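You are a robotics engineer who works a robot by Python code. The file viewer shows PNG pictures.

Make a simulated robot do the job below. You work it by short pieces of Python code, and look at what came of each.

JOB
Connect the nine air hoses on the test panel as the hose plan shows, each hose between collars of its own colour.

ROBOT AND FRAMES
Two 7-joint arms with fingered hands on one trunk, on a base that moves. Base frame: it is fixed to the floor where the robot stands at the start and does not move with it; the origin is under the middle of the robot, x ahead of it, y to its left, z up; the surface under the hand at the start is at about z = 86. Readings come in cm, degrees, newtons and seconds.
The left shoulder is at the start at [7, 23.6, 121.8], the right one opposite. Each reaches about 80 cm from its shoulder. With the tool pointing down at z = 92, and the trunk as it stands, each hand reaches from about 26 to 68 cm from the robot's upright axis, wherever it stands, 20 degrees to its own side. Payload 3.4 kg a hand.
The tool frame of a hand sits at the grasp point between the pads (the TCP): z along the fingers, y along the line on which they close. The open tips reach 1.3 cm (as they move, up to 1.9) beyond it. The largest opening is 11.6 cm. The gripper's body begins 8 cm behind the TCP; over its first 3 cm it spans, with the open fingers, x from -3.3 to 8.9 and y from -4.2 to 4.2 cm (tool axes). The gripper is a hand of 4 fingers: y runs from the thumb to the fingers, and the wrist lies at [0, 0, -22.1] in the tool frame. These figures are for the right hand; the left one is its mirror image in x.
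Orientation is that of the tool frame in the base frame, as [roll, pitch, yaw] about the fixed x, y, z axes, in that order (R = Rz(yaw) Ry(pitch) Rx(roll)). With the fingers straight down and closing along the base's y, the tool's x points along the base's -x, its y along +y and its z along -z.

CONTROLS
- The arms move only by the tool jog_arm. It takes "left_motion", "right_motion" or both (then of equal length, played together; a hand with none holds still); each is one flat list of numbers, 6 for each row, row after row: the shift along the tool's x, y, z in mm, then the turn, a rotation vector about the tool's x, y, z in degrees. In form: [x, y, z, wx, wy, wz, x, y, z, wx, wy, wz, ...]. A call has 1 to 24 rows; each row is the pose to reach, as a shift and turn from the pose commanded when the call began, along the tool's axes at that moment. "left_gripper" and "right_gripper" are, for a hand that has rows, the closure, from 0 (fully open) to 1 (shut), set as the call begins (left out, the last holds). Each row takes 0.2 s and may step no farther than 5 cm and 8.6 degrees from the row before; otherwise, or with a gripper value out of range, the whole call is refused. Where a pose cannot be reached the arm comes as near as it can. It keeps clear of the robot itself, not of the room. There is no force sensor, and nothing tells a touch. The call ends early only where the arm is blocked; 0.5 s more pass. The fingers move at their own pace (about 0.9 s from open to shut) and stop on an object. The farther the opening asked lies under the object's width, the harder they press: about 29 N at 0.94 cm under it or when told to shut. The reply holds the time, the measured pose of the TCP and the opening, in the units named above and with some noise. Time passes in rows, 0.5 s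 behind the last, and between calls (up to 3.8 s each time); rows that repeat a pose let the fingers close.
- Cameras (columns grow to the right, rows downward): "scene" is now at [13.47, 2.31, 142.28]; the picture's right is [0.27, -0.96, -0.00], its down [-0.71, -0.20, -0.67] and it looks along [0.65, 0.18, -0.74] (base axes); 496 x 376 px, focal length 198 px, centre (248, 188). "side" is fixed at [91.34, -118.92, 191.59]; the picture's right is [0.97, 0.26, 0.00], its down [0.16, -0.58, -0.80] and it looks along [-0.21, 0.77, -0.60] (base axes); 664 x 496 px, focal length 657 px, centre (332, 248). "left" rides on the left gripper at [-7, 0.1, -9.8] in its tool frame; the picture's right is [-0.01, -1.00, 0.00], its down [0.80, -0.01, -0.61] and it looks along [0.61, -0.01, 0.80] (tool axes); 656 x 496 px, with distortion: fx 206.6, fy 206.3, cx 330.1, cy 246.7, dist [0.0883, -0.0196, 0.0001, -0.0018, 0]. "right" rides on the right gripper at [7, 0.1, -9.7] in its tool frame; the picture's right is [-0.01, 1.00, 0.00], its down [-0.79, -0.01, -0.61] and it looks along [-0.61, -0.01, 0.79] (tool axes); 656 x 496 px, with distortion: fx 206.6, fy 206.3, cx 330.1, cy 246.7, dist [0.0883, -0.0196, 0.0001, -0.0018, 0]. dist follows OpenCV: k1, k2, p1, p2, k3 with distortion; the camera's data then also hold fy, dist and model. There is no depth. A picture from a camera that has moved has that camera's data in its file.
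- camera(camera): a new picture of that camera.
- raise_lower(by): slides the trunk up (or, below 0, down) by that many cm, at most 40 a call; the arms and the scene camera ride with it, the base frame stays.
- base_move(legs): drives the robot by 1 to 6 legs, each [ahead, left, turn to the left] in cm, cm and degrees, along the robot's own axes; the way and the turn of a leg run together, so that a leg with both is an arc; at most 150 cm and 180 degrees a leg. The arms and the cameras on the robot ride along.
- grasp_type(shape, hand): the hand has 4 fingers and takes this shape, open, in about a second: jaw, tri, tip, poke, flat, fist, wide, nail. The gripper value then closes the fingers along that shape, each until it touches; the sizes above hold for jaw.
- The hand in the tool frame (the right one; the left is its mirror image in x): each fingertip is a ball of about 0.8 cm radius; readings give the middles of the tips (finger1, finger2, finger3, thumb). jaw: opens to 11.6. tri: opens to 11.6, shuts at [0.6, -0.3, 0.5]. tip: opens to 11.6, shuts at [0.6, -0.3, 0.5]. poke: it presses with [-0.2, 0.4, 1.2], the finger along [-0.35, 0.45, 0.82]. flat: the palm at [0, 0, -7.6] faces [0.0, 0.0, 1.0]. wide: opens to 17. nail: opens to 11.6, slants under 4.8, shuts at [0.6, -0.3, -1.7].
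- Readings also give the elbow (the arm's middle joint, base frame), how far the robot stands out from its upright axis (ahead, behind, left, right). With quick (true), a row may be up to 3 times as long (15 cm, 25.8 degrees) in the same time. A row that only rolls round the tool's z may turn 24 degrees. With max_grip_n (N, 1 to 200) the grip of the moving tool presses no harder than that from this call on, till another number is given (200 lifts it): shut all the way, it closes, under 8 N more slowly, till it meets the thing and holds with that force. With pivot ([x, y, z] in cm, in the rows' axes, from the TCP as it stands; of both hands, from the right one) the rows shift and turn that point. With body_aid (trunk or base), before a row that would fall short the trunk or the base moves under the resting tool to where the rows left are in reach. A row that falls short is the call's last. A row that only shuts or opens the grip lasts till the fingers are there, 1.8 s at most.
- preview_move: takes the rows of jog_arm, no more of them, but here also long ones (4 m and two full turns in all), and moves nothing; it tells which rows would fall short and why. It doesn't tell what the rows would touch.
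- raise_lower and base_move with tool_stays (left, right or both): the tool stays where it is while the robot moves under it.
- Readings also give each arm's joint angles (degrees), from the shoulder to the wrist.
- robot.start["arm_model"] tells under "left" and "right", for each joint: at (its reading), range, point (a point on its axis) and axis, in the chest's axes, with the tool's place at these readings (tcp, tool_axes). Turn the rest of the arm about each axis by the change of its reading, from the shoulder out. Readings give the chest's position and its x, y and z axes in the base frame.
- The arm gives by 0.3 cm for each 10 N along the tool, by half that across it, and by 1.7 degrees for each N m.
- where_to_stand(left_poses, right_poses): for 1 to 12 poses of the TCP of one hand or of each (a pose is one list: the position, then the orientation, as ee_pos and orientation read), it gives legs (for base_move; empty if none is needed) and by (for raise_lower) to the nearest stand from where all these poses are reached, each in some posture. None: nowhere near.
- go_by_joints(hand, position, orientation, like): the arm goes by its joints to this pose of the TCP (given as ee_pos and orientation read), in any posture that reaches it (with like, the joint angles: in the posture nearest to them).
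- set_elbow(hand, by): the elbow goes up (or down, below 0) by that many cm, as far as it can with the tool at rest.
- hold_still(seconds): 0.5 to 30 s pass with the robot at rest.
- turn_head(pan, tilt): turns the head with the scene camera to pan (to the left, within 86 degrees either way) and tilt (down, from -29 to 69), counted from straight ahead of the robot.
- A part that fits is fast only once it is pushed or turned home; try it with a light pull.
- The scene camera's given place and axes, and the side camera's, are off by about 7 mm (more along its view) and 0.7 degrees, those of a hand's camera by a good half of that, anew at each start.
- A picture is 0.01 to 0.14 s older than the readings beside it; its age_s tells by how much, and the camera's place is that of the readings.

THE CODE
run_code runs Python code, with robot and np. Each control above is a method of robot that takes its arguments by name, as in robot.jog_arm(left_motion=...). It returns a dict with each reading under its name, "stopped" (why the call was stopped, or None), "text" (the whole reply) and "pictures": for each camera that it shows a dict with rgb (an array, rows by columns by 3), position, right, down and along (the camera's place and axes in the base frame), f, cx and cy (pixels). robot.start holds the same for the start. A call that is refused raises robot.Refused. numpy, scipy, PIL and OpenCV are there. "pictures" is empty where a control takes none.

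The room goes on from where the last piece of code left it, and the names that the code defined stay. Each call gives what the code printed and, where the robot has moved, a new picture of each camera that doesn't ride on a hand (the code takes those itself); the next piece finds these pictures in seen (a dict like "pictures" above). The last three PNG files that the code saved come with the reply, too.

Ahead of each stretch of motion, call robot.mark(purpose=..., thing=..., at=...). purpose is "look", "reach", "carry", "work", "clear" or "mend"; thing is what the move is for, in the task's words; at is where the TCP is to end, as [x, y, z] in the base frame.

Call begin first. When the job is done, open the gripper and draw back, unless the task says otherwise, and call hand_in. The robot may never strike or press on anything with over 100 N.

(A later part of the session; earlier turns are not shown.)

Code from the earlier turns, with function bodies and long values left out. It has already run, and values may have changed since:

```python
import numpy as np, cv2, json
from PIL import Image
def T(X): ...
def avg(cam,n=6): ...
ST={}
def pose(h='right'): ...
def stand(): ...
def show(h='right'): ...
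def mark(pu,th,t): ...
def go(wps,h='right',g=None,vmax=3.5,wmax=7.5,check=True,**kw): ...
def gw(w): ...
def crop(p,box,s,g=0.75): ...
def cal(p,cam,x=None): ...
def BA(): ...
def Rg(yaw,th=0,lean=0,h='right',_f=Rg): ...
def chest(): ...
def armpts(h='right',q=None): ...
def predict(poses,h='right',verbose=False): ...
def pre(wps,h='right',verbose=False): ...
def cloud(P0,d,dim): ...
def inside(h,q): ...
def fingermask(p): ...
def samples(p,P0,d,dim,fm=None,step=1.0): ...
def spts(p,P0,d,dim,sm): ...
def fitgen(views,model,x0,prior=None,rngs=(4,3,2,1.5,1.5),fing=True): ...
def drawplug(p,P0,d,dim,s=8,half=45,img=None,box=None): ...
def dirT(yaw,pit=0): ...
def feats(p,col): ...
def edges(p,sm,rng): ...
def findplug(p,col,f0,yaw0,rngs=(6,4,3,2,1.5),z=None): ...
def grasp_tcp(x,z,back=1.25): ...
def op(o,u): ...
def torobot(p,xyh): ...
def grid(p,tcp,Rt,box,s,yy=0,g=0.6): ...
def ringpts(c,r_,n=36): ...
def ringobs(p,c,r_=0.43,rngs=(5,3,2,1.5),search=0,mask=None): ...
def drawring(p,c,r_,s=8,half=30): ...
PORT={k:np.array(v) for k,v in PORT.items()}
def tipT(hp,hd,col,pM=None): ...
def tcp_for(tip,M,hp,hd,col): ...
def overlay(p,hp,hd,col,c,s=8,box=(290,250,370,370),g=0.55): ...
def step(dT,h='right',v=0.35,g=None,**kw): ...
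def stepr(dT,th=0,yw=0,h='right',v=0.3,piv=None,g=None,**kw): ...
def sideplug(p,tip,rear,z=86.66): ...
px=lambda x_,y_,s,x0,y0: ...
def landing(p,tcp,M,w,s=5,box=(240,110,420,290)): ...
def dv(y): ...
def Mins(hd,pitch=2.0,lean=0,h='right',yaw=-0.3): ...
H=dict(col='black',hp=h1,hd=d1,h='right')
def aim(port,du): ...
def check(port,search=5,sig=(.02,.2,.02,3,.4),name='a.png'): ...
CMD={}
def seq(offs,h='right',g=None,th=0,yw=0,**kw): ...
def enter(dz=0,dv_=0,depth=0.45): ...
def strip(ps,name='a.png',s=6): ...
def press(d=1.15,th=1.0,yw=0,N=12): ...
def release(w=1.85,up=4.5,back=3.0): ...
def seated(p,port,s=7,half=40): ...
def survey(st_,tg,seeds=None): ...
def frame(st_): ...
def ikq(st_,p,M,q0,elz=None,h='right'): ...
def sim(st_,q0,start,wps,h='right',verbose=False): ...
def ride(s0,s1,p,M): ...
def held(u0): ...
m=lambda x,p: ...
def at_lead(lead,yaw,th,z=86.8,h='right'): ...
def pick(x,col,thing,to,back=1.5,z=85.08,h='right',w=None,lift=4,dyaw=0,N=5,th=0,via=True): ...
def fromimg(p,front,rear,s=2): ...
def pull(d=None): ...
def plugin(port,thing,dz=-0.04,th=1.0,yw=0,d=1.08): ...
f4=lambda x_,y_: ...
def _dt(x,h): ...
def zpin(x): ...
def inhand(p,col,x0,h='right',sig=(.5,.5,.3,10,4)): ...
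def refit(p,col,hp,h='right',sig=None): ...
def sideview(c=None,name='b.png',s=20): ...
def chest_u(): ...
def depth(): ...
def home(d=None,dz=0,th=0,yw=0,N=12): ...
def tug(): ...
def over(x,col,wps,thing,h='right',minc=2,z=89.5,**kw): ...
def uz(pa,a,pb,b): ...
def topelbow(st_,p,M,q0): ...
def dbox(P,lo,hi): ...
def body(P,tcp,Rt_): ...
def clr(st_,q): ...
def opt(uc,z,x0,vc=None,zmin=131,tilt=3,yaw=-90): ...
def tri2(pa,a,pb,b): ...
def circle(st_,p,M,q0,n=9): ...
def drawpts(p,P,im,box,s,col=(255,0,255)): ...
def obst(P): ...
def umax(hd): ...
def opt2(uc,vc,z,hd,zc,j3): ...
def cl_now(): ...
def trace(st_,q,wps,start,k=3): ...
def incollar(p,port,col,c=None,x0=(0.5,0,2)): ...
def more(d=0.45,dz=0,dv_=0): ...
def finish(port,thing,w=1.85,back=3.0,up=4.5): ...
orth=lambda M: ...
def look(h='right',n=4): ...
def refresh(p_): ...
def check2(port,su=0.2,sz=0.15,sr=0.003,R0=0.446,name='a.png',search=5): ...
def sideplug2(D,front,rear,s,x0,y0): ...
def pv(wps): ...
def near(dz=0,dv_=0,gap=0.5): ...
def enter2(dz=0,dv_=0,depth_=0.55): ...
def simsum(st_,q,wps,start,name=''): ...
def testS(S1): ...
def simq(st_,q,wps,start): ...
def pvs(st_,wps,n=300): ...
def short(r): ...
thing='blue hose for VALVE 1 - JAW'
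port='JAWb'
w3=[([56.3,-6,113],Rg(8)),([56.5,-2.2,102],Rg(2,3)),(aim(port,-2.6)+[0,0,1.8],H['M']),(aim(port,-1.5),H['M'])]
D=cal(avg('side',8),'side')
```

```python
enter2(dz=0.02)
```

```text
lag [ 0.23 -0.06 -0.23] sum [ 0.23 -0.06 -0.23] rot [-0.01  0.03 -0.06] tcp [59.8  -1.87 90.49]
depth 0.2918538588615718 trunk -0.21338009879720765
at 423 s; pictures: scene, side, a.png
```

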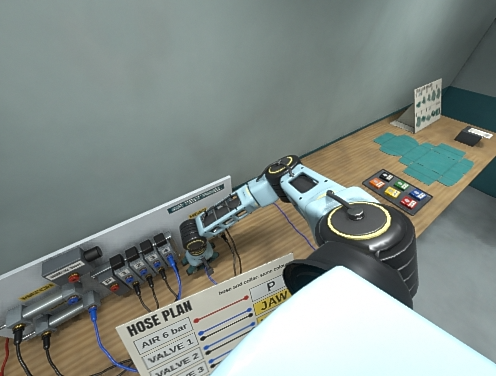

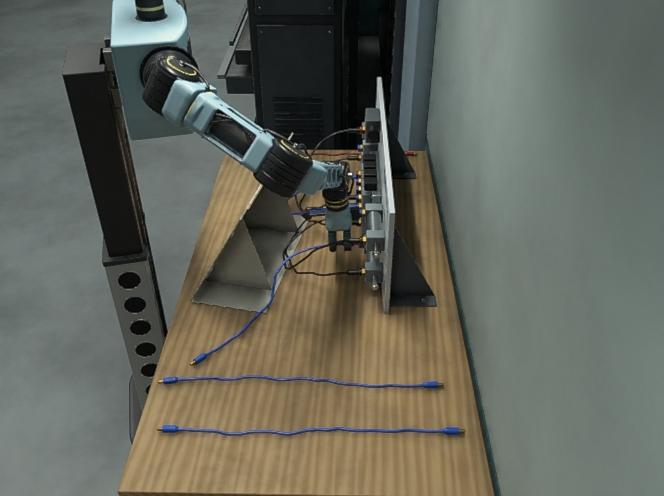

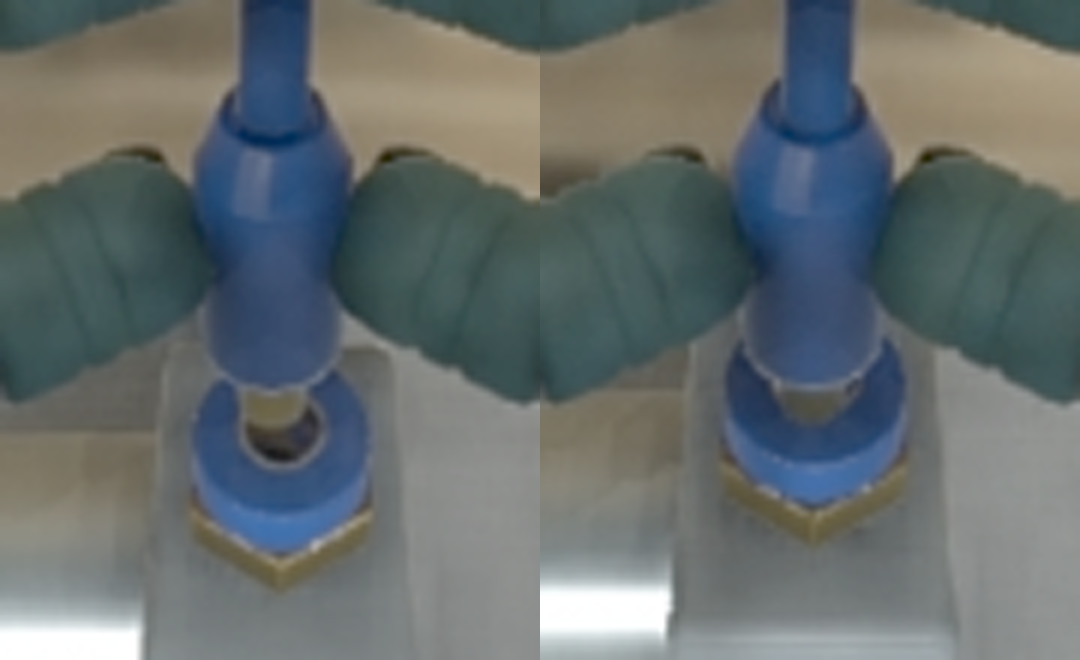

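```python
p=look(n=10); print(T(pose()[0]),depth(),chest_u()-H['cu'])
Image.fromarray(np.hstack([crop(q_,(305,290,355,345),14,0.5) for q_ in (H['view'],p)])).save('a.png')
hp2,hd2=refit(p,'blue',H['hp'],'right')
sideview()
```

```text
[59.77 -1.93 90.37] 0.2918538588615718 -0.21338009879720765
inhand [-3.42  0.07 -1.44 -1.07 -3.1 ] rms 0.47
at 423 s; pictures: a.png, b.png
```

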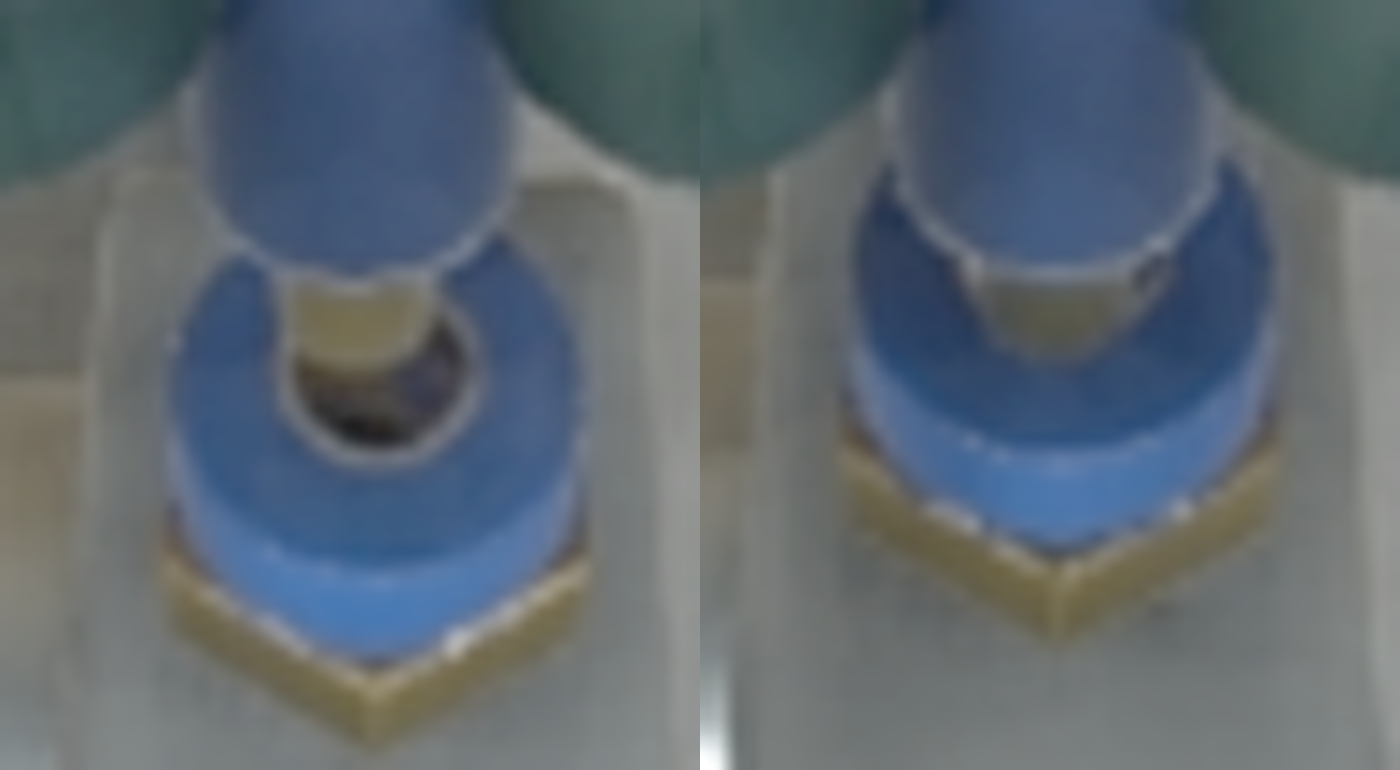

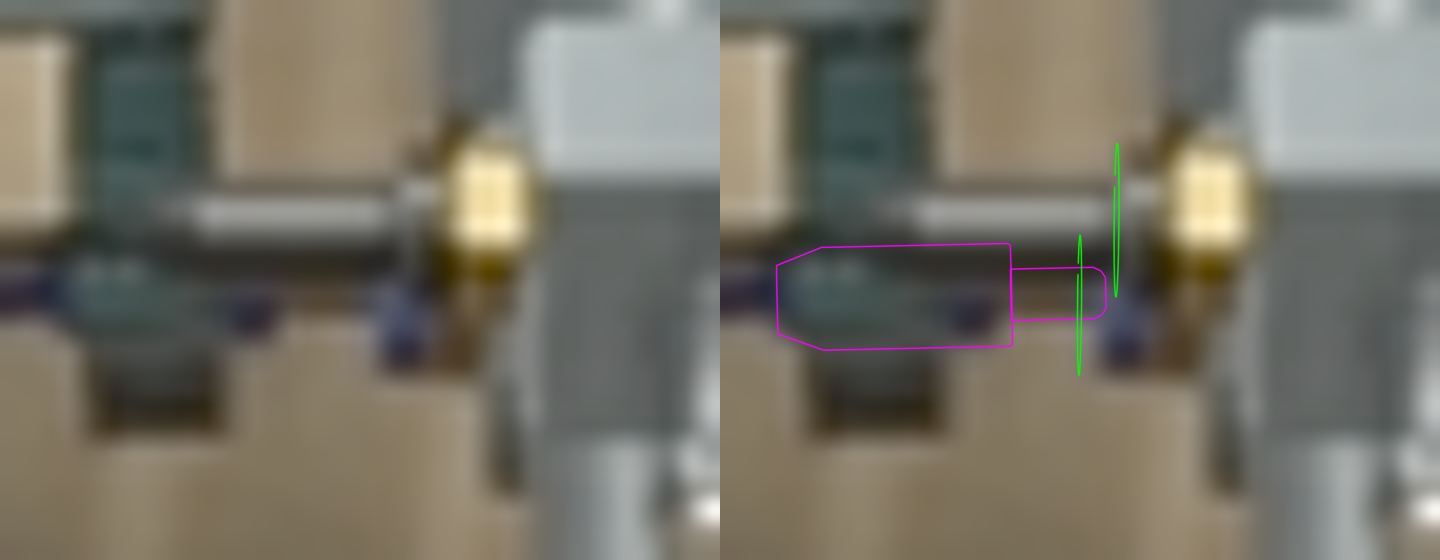

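```python
c_old=H['c'].copy(); o=T(H['view']['position']); H['c']=o+(c_old-o)*(64.33-o[0])/(c_old[0]-o[0]); print(H['c'])
mark('mend',thing,aim(port,0.2))
seq([[-0.25,0,-0.03],[-0.38,0.02,-0.15],[-0.38,0.03,-0.24]])
p=look(n=8); print('tip-ring',tipT(H['hp'],H['hd'],'blue',pose())-H['c'])
Image.fromarray(np.hstack([crop(q_,(305,290,355,345),14,0.5) for q_ in (H['view'],p)])).save('a.png')
```

```text
[64.33 -1.79 91.85]
lag [-0.24 -0.12 -0.11] sum [-0.01 -0.18 -0.34] rot [-0.04 -0.09  0.11] tcp [59.63 -1.78 90.24]
tip-ring [-0.12  0.19  0.21]
at 424 s; pictures: scene, side, a.png
```

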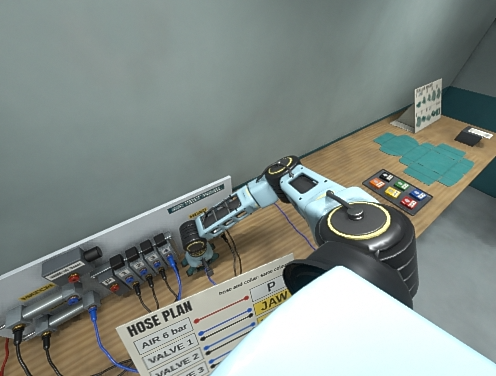

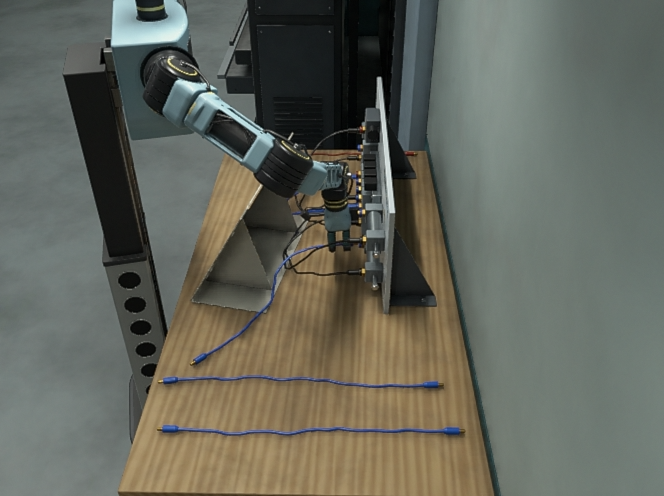

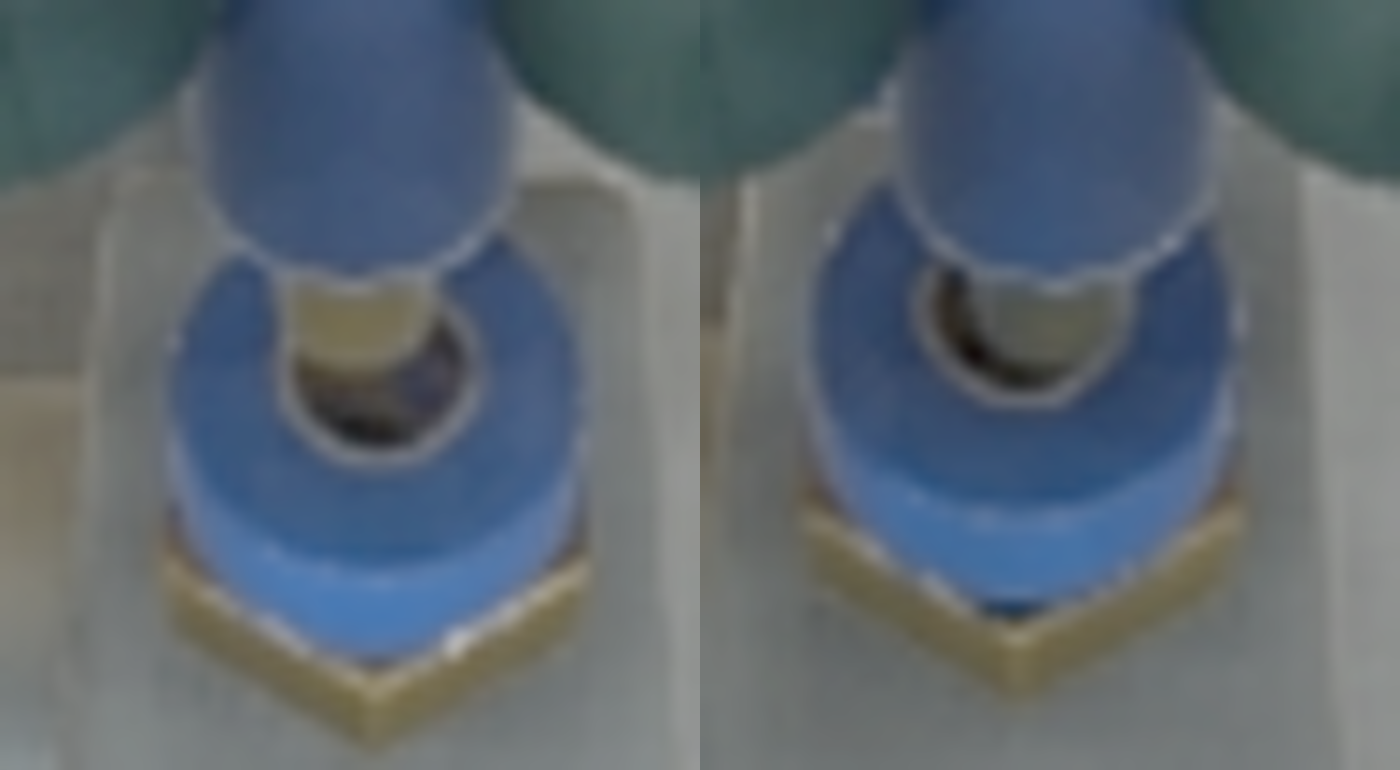

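```python
mark('work',thing,aim(port,1.2)); CMD['lag']=np.zeros(3); H['cu']=chest_u(); H['view']=p
seq([[0.0,-0.15,-0.04],[0.12,-0.15,-0.04],[0.35,-0.15,-0.04],[0.65,-0.15,-0.04]])
H['v1']=look(); print('depth',depth(),'trunk',chest_u()-H['cu']); strip([H['view'],H['v1']])
```

```text
lag [ 0.21 -0.1   0.03] sum [ 0.21 -0.1   0.03] rot [0.03 0.06 0.03] tcp [60.1  -1.8  90.22]
depth 0.35391754095388706 trunk -0.09411314692476225
at 426 s; pictures: scene, side, a.png
```

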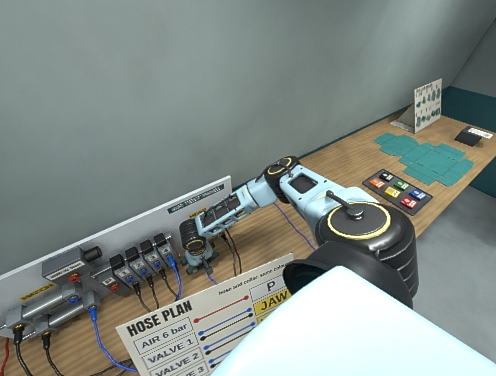

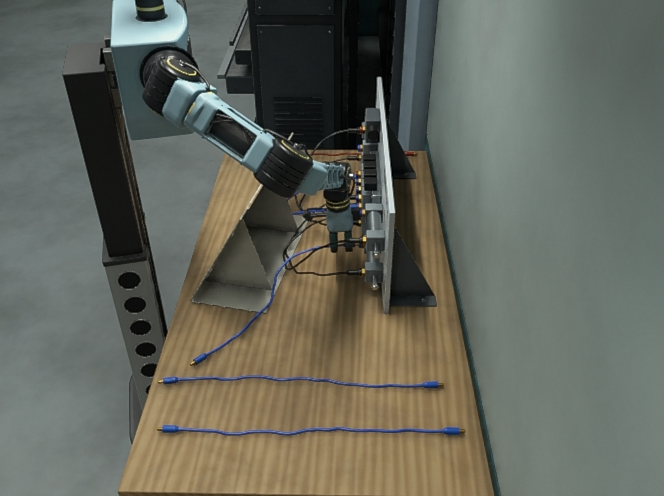

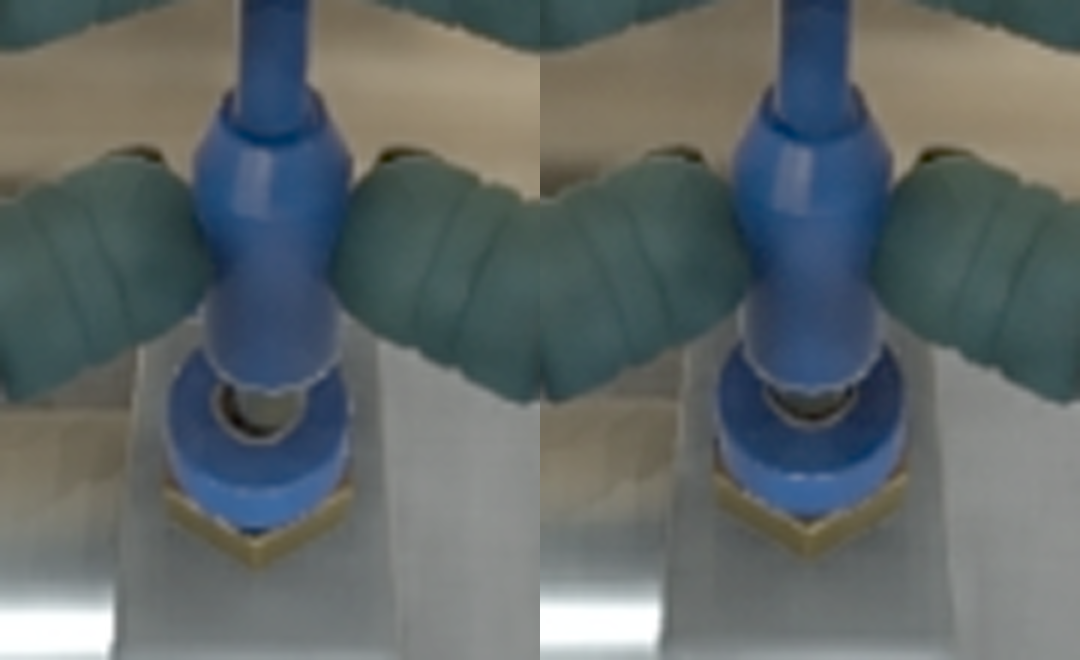

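```python
ps_=[look(n=4) for i in range(4)]; print([T(q_['tcp']).round(2).tolist() for q_ in ps_]); p=look(n=10)
Image.fromarray(np.hstack([crop(q_,(305,290,355,345),14,0.5) for q_ in (H['view'],p)])).save('a.png')
sideview()
```

```text
[[60.13, -1.86, 90.2], [60.13, -1.86, 90.2], [60.13, -1.86, 90.2], [60.13, -1.86, 90.2]]
at 426 s; pictures: a.png, b.png
```

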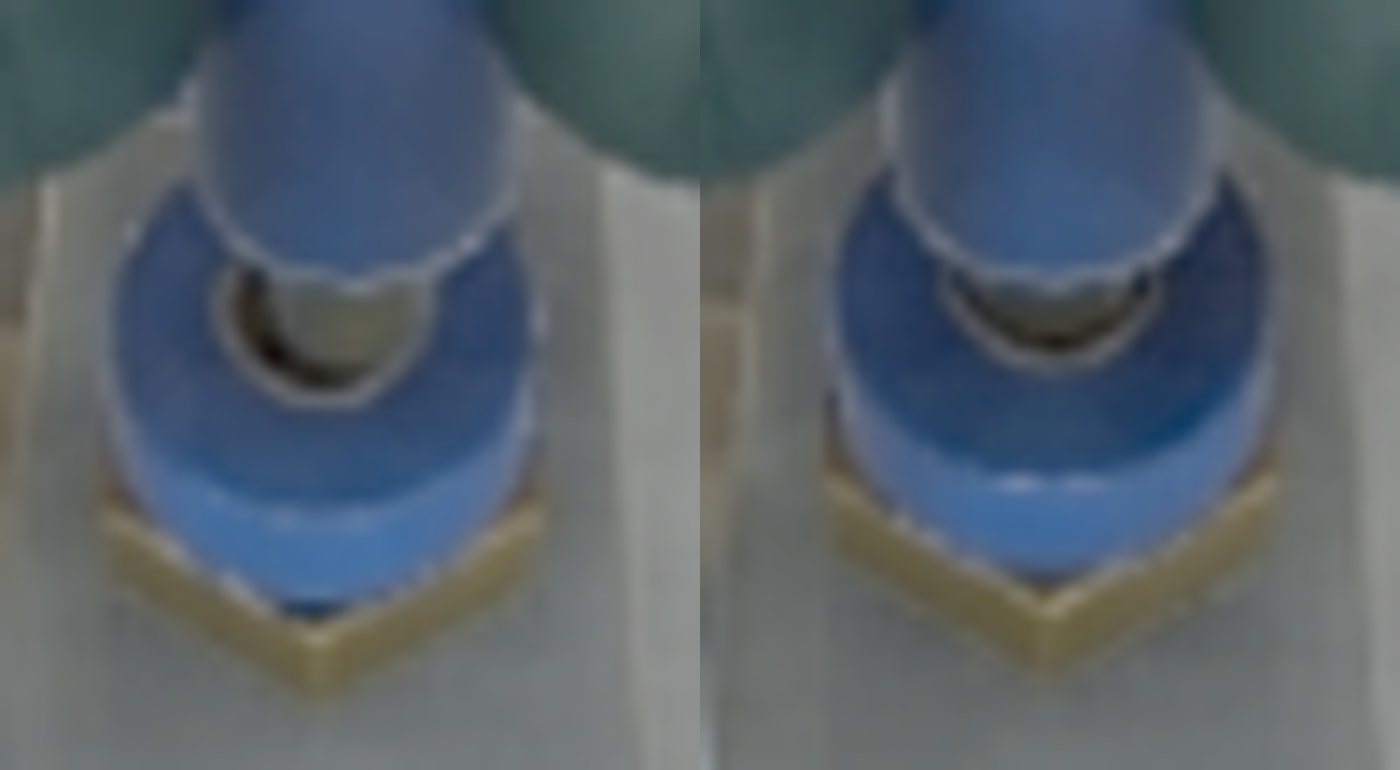

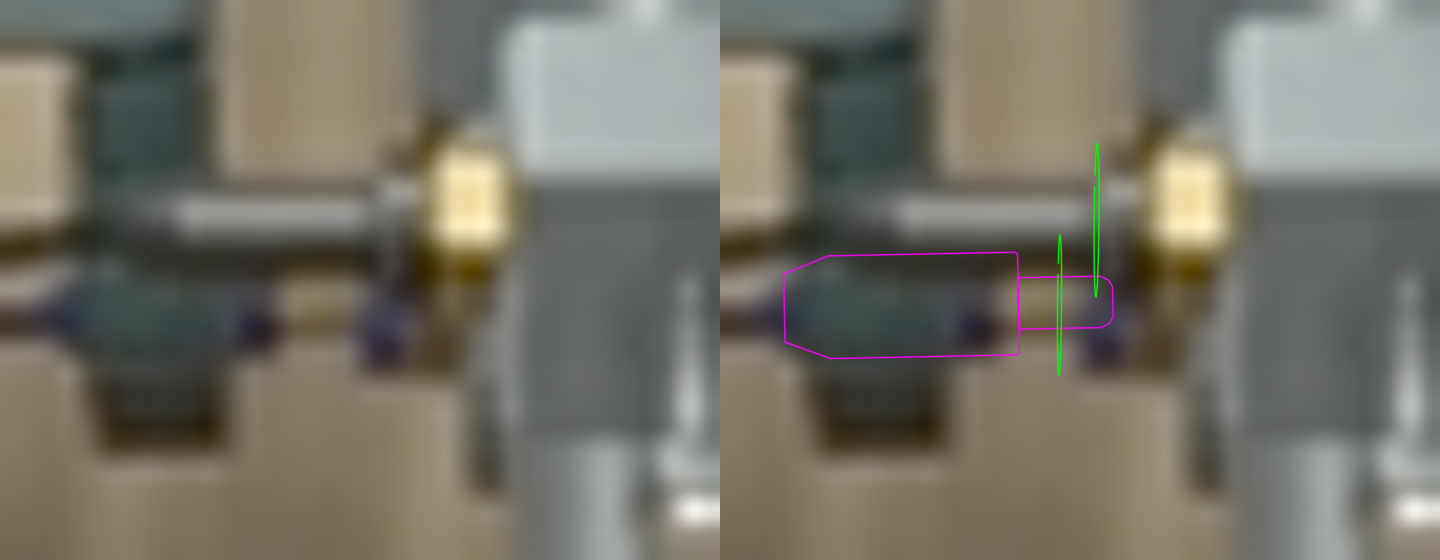

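```python
home(d=1.55,dz=0.04); strip([H['v1'],H['v2']])
```

```text
lag [0.58 0.03 0.06] sum [ 0.78 -0.07  0.08] rot [ 0.14 -0.17 -0.07] tcp [61.1  -1.89 90.18]
depth 1.32 trunk -0.58
at 427 s; pictures: scene, side, a.png
```

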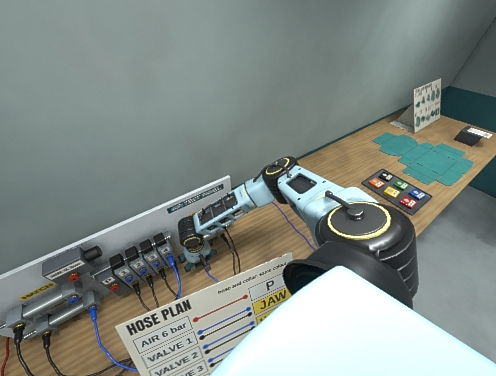

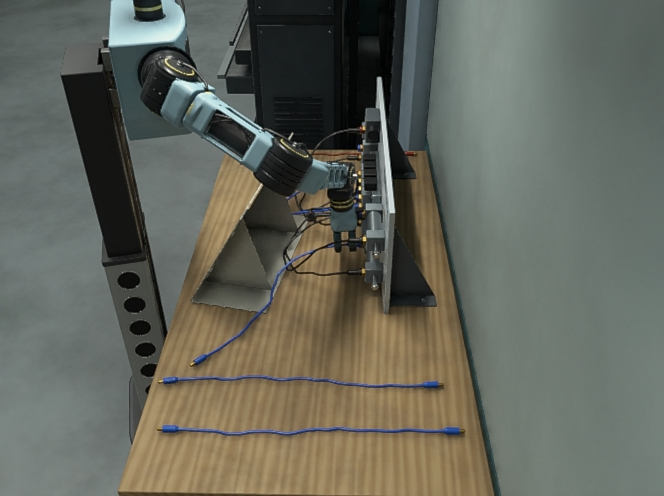

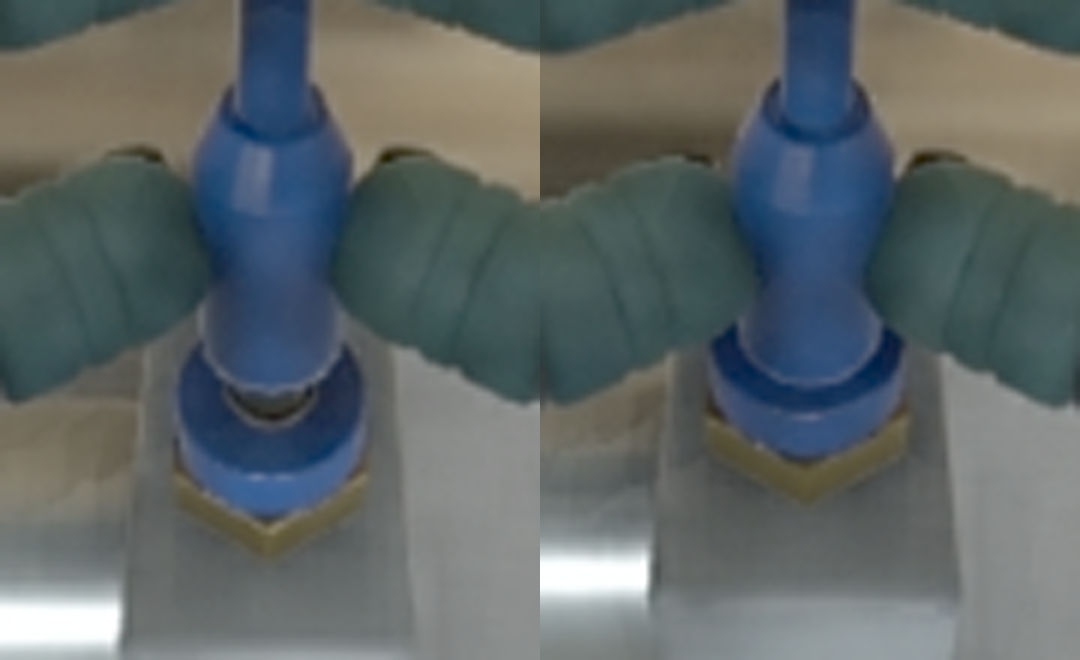

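```python
ok=finish(port,thing,w=1.8,back=2.5,up=4.5)
```

```text
lag [-1.3  -0.08 -0.3 ] sum [-0.52 -0.15 -0.22] rot [-0.16  0.21  0.17] tcp [60.78 -1.85 90.39]
gave 0.08 trunk 0.27
True
t 430.2 right tcp(T) [57.82 -1.79 94.72] w 1.82 q [  64.   48. -101.  105.   58.  -66.   -9.] el [ 48. -28. 130.] stand [ 12.6   6.2  14.8 139.4]
at 430 s; pictures: scene, side, a.png, b.png
```

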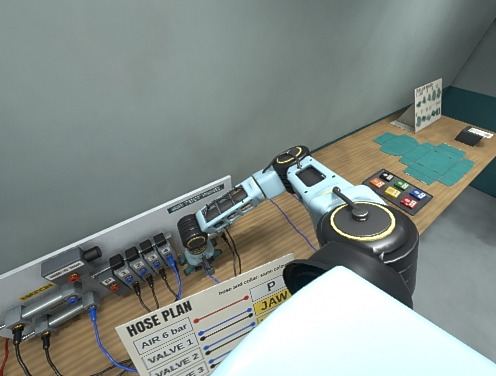

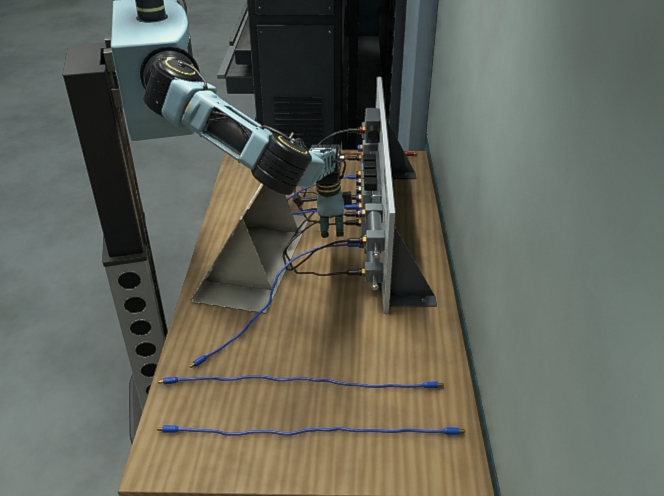

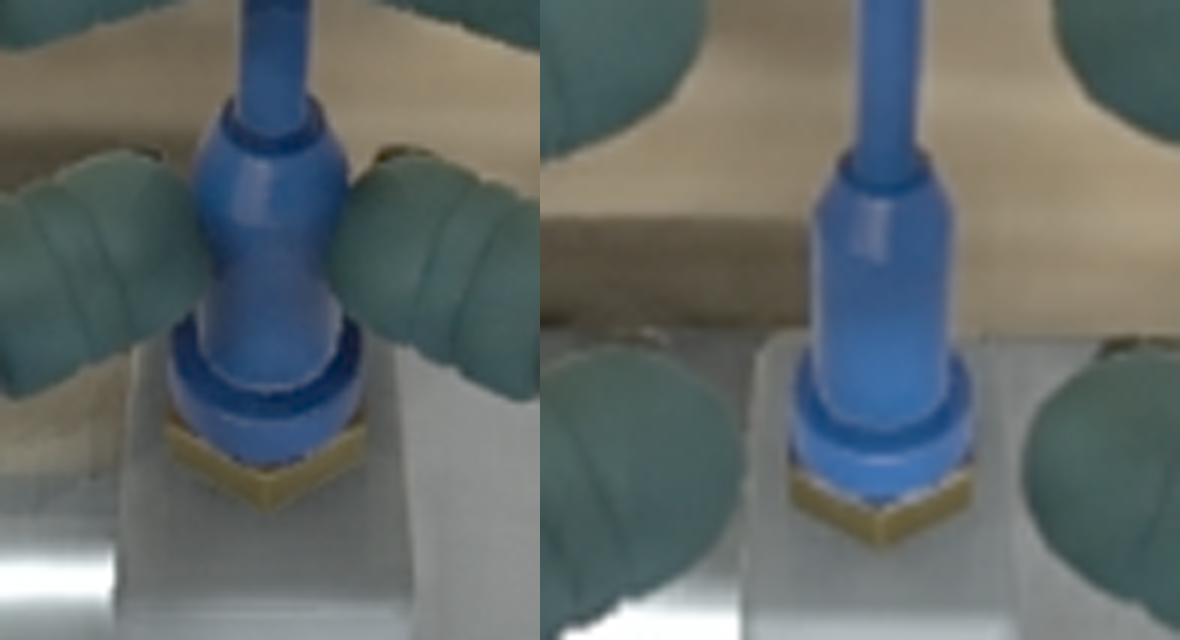

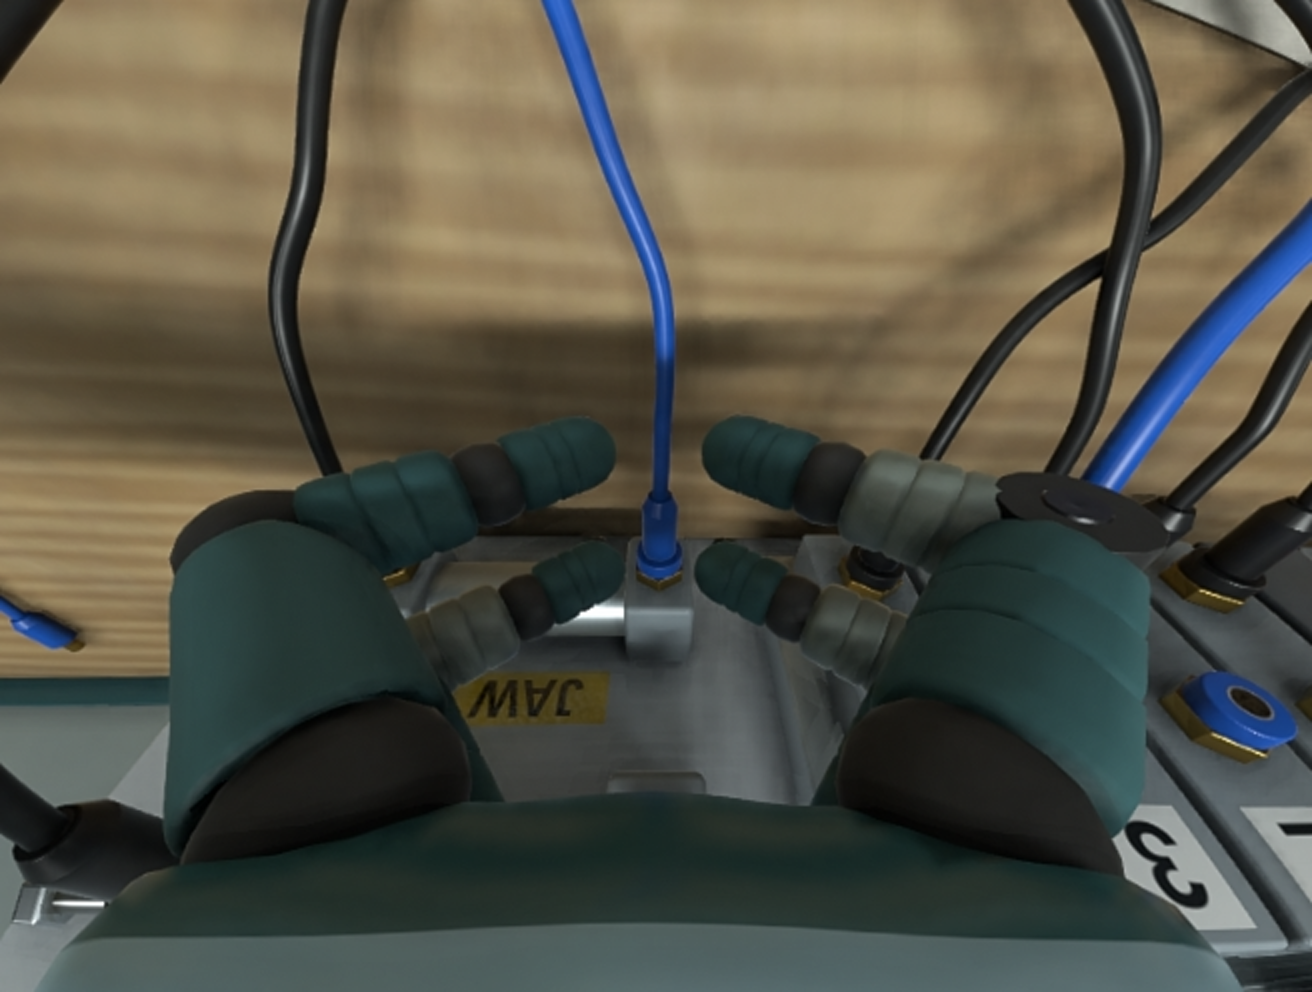

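```python
PORT['JAWb']=np.array([64.35,-1.82,91.9])
D=cal(avg('side',10),'side'); Image.fromarray(crop(D,(150,320,250,400),10,0.7)).save('a.png')
```

```text
at 430 s; pictures: a.png
```

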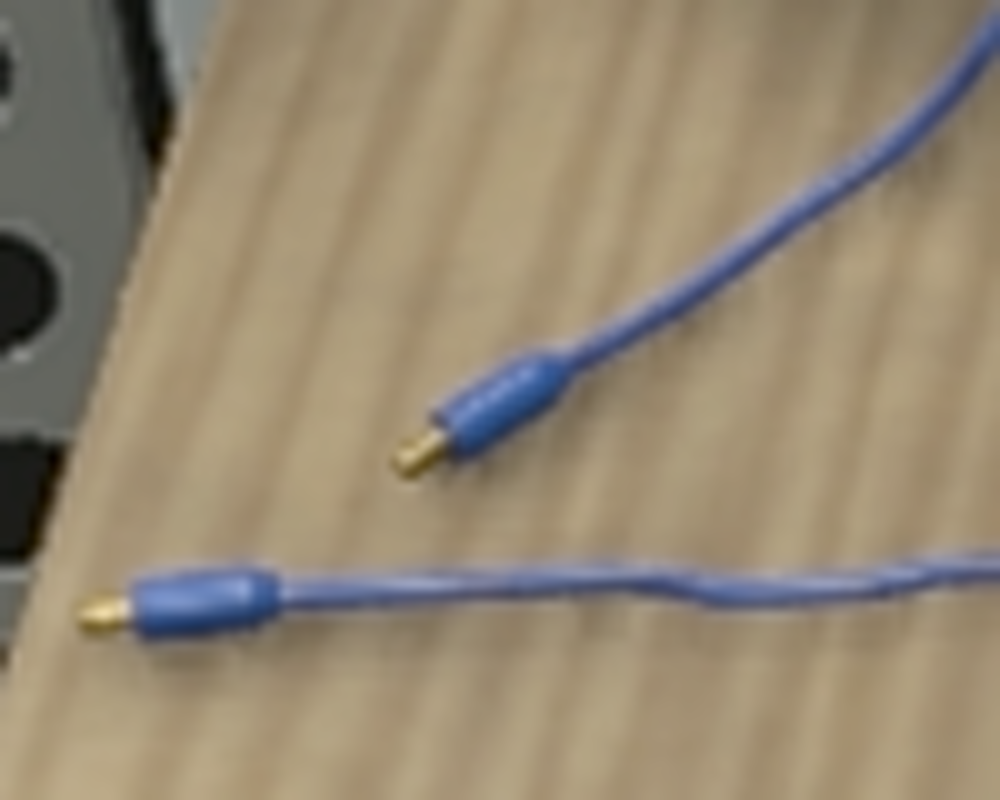

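```python
x=sideplug2(D,(445,440),(570,368),10,150,320); print(x)
wr=[([57,-3,104],Rg(-3)),([56.5,-12,106.5],Rg(-20)),([54,-25,104.5],Rg(-55)),([45,-34,97],Rg(-95)),([35,-36,92],Rg(x[2]+12))]
wd=[(grasp_tcp(x,89.5,1.5),Rg(x[2])),(grasp_tcp(x,84.95,1.6),Rg(x[2]))]
q1,e1=simsum(stand(),np.array(ST['right_joint angles']),wr+wd,pose(),'reach')
wc=[(grasp_tcp(x,89,1.6),Rg(x[2])),([38,-37,96],Rg(-120)),([50,-32,106],Rg(-80)),([57,-18,117],Rg(-25)),([58.5,0,120],Rg(15)),([58.5,14,115],Rg(20,2)),([58,19,105],Rg(5,4)),([57.5,19.4,97],Rg(0,5))]
q2,e2=simsum(stand(),q1,wc,e1,'carry')
print(short(pvs(stand(),wr+wd+wc)))
```

```text
[  28.03  -38.88 -137.33]
reach {'err': 0.0, 'panel': 3.5, 'gus': 12.7, 'wall': 27.1, 'sign': 5.7} lim [96. 30.  0. 21. 87. 37. 25.] j6 15.0 q [  58.   92. -147.  106.    4.  -15.  147.] el [ 31. -42. 137.]
carry {'err': 0.0, 'panel': 3.1, 'gus': 19.0, 'wall': 25.5, 'sign': 1.9} lim [84. 29. 10. 19. 70.  0. 40.] j6 16.0 q [ 51.   6. -74.  72.  45. -86. -14.] el [ 46.  -9. 123.]
row 13, 14, 15 (row 13: joint 1, 2 at its end (1 is at the shoulder); short by 7.5 cm and 3.0 degrees; another
at 430 s; pictures: scene, side
```

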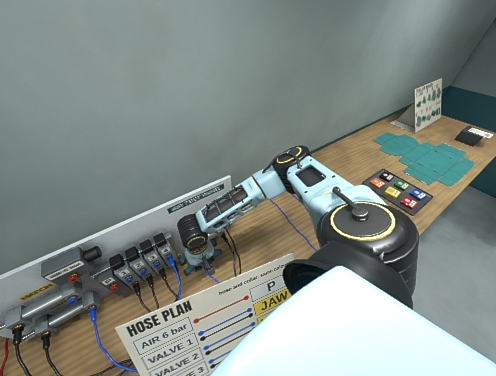

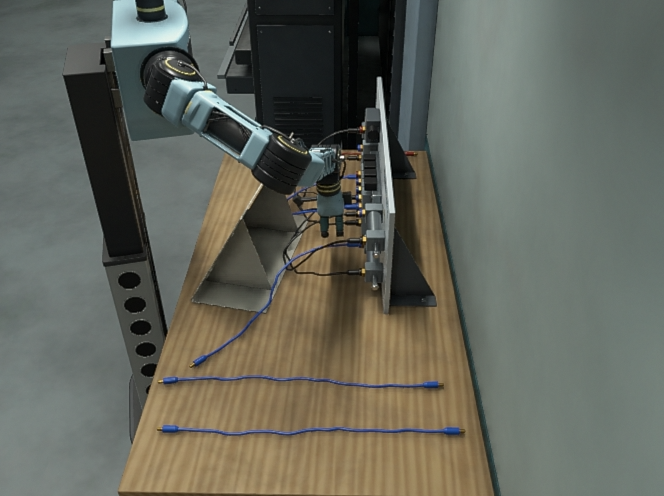

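```python
tail=[([58.5,14,113],Rg(15,2)),([58,19,105],Rg(5,4)),([57.5,19.4,97],Rg(0,5))]
V_=dict(
a=[([40,-36,93],Rg(-125)),([50,-31,99],Rg(-90)),([57,-20,110],Rg(-30)),([58,-2,116],Rg(10))],
b=[([42,-38,94],Rg(-120)),([55,-33,103],Rg(-80)),([58.5,-20,114],Rg(-25)),([58.5,0,118],Rg(15))],
c=[([44,-38,93],Rg(-115)),([56,-30,102],Rg(-60)),([58.5,-18,112],Rg(-15)),([58.5,0,117],Rg(15))],
d=[([38,-37,96],Rg(-120)),([50,-32,100],Rg(-80)),([57,-18,112],Rg(-25)),([58.5,0,120],Rg(15))])
for k,w in V_.items():
    wc=[(grasp_tcp(x,89,1.6),Rg(x[2]))]+w+tail
    print(k,short(pvs(stand(),wr+wd+wc))); simsum(stand(),q1,wc,e1,k)
```

```text
a OK
a {'err': 0.0, 'panel': 3.1, 'gus': 14.2, 'wall': 26.0, 'sign': 1.8} lim [97. 30. 11. 21. 82. 13. 41.] j6 16.0 q [ 57.   7. -84.  72.  54. -81.  -9.] el [ 48. -10. 125.]
b OK
b {'err': 0.0, 'panel': 3.1, 'gus': 16.0, 'wall': 25.5, 'sign': 1.8} lim [93. 30. 11. 23. 77.  9. 41.] j6 16.0 q [ 56.   7. -81.  72.  52. -82. -10.] el [ 48. -10. 124.]
c OK
c {'err': 0.0, 'panel': 3.1, 'gus': 13.7, 'wall': 25.5, 'sign': 1.8} lim [95. 30. 11. 23. 80. 12. 41.] j6 16.0 q [ 58.   7. -84.  72.  54. -81.  -9.] el [ 48.  -9. 125.]
d OK
d {'err': 0.0, 'panel': 3.1, 'gus': 15.0, 'wall': 25.5, 'sign': 1.8} lim [83. 29. 10. 20. 81.  2. 40.] j6 16.0 q [ 52.   6. -76.  72.  47. -85. -13.] el [ 47.  -9. 123.]
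at 430 s; pictures: scene, side
```

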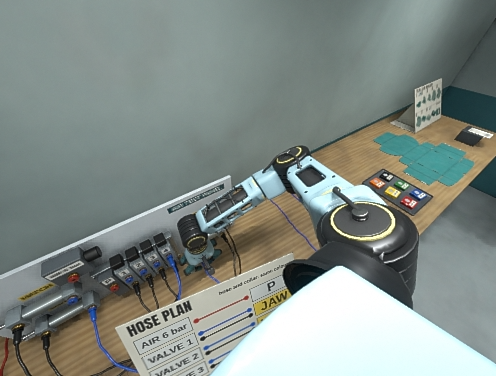

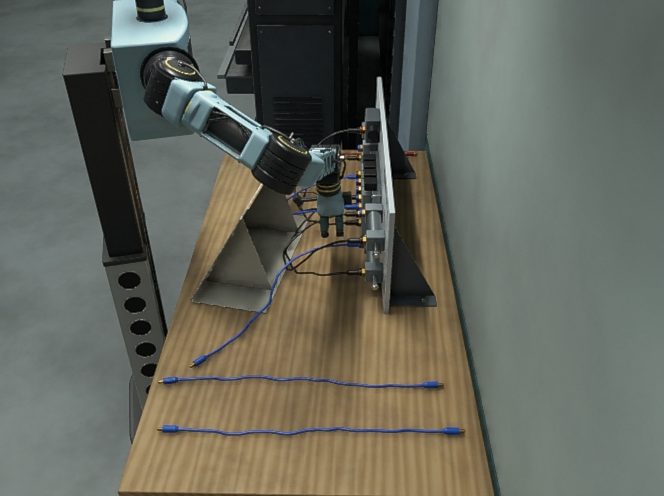

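```python
x=over(x,'blue',wr,thing,minc=0.5,g=gw(1.9),max_grip_n=200); print(cl_now())
```

```text
(array([10.22,  9.99]), array([  57.,   93., -147.,  107.,   -0.,  -16.,  150.]), np.float64(0.01))
t 435.5 right tcp(T) [ 30.3  -36.76  89.65] w 1.82 q [  59.  110. -141.  117.   32.  -19.  106.] el [ 25. -42. 141.] stand [ 12.6   6.2  14.8 139.1]
plug [  27.88  -38.94 -133.84] rms 0.25
{'panel': 29.8, 'gus': 38.0, 'wall': 51.6, 'sign': 11.1}
at 435 s; pictures: scene, side, a.png
```

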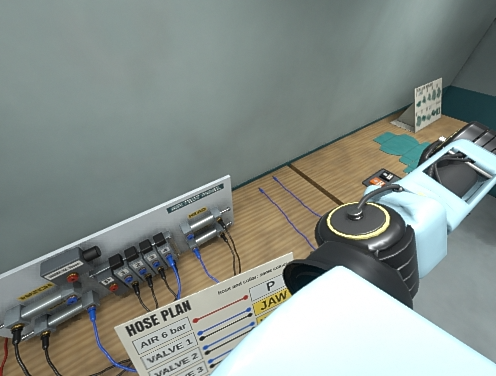

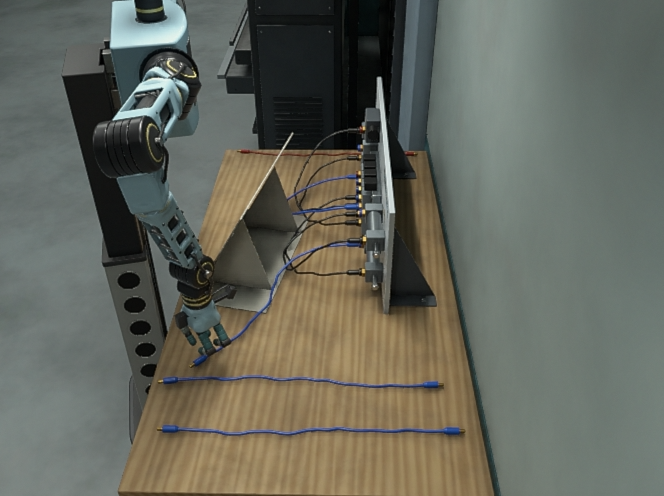

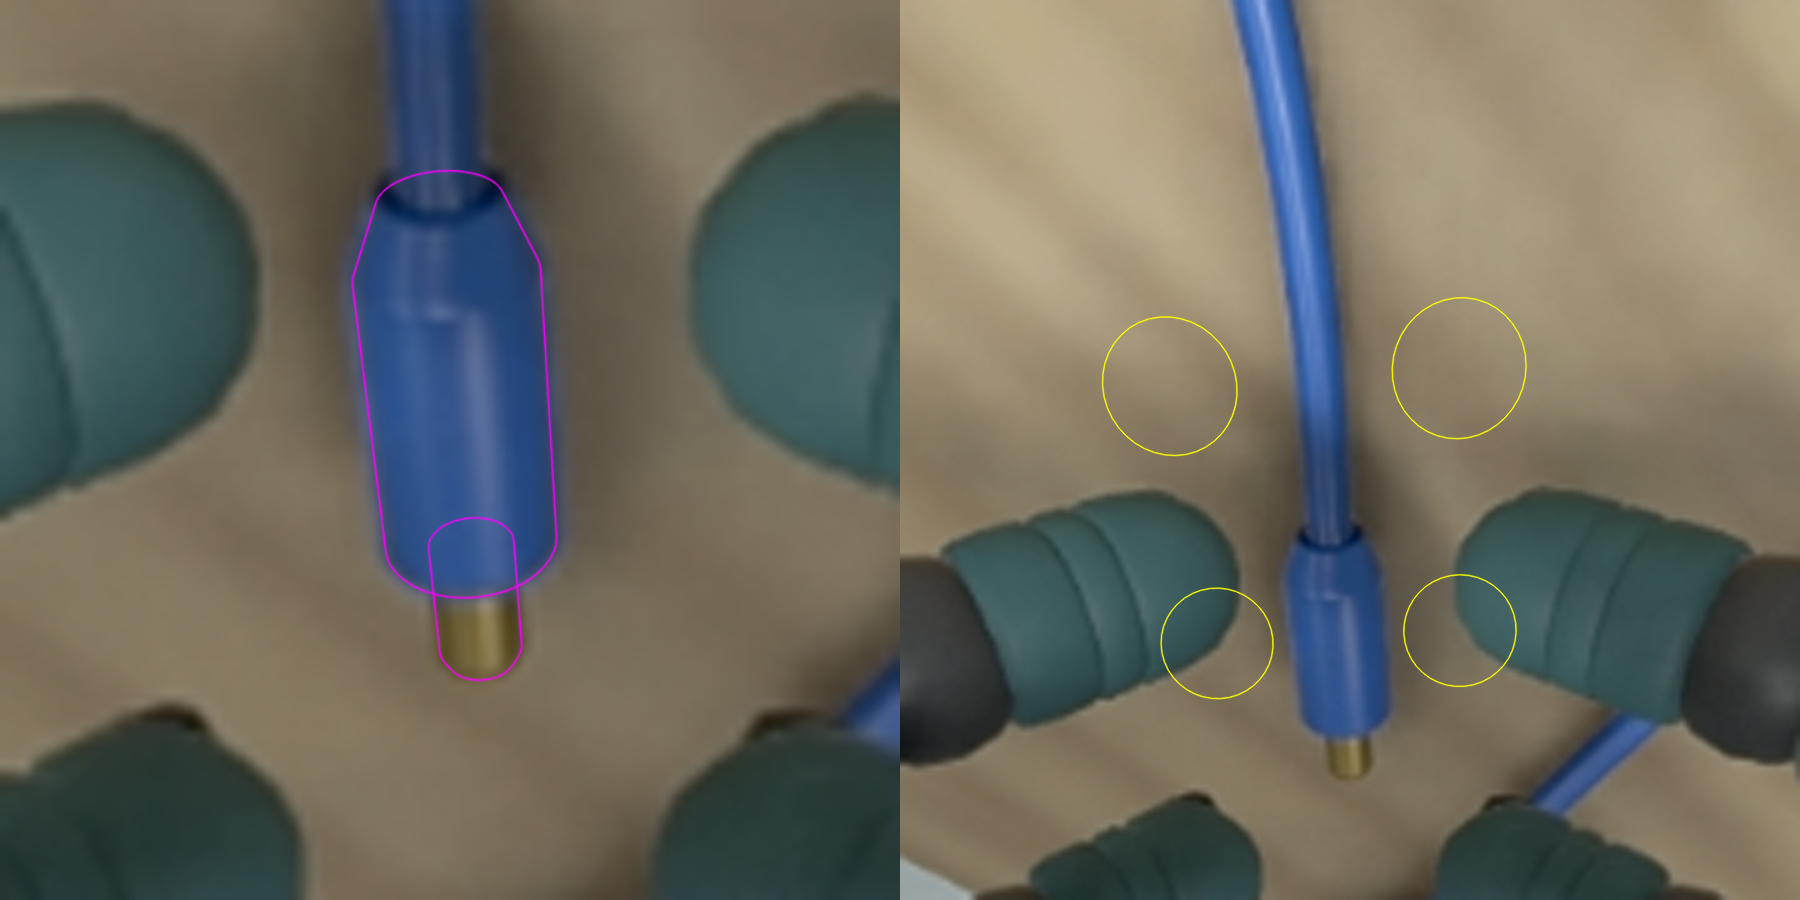

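```python
pick(x,'blue',thing,PORT['V1b']+[-4.5,0,-1.6],back=1.62,z=84.95); show()
```

```text
down err [0.03 0.03 0.1 ]
[[2.0, 1.06, -1.79], [-1.89, 1.44, -1.8], [-1.83, -1.29, -1.83], [1.85, -0.77, -1.81]]
[[2.0, 1.06, -1.79], [-1.9, 1.28, -1.76], [-1.83, -1.29, -1.83], [1.85, -0.77, -1.81]]
inhand [-3.59  0.1  -1.47 -0.47 -1.92] rms 0.28
t 442.6 right tcp(T) [ 30.4  -36.26  88.67] w 0.42 q [  42.  101. -129.  115.   12.  -17.  130.] el [ 29. -42. 141.] stand [ 12.6   6.2  14.8 139.5]
at 443 s; pictures: scene, side, a.png
```

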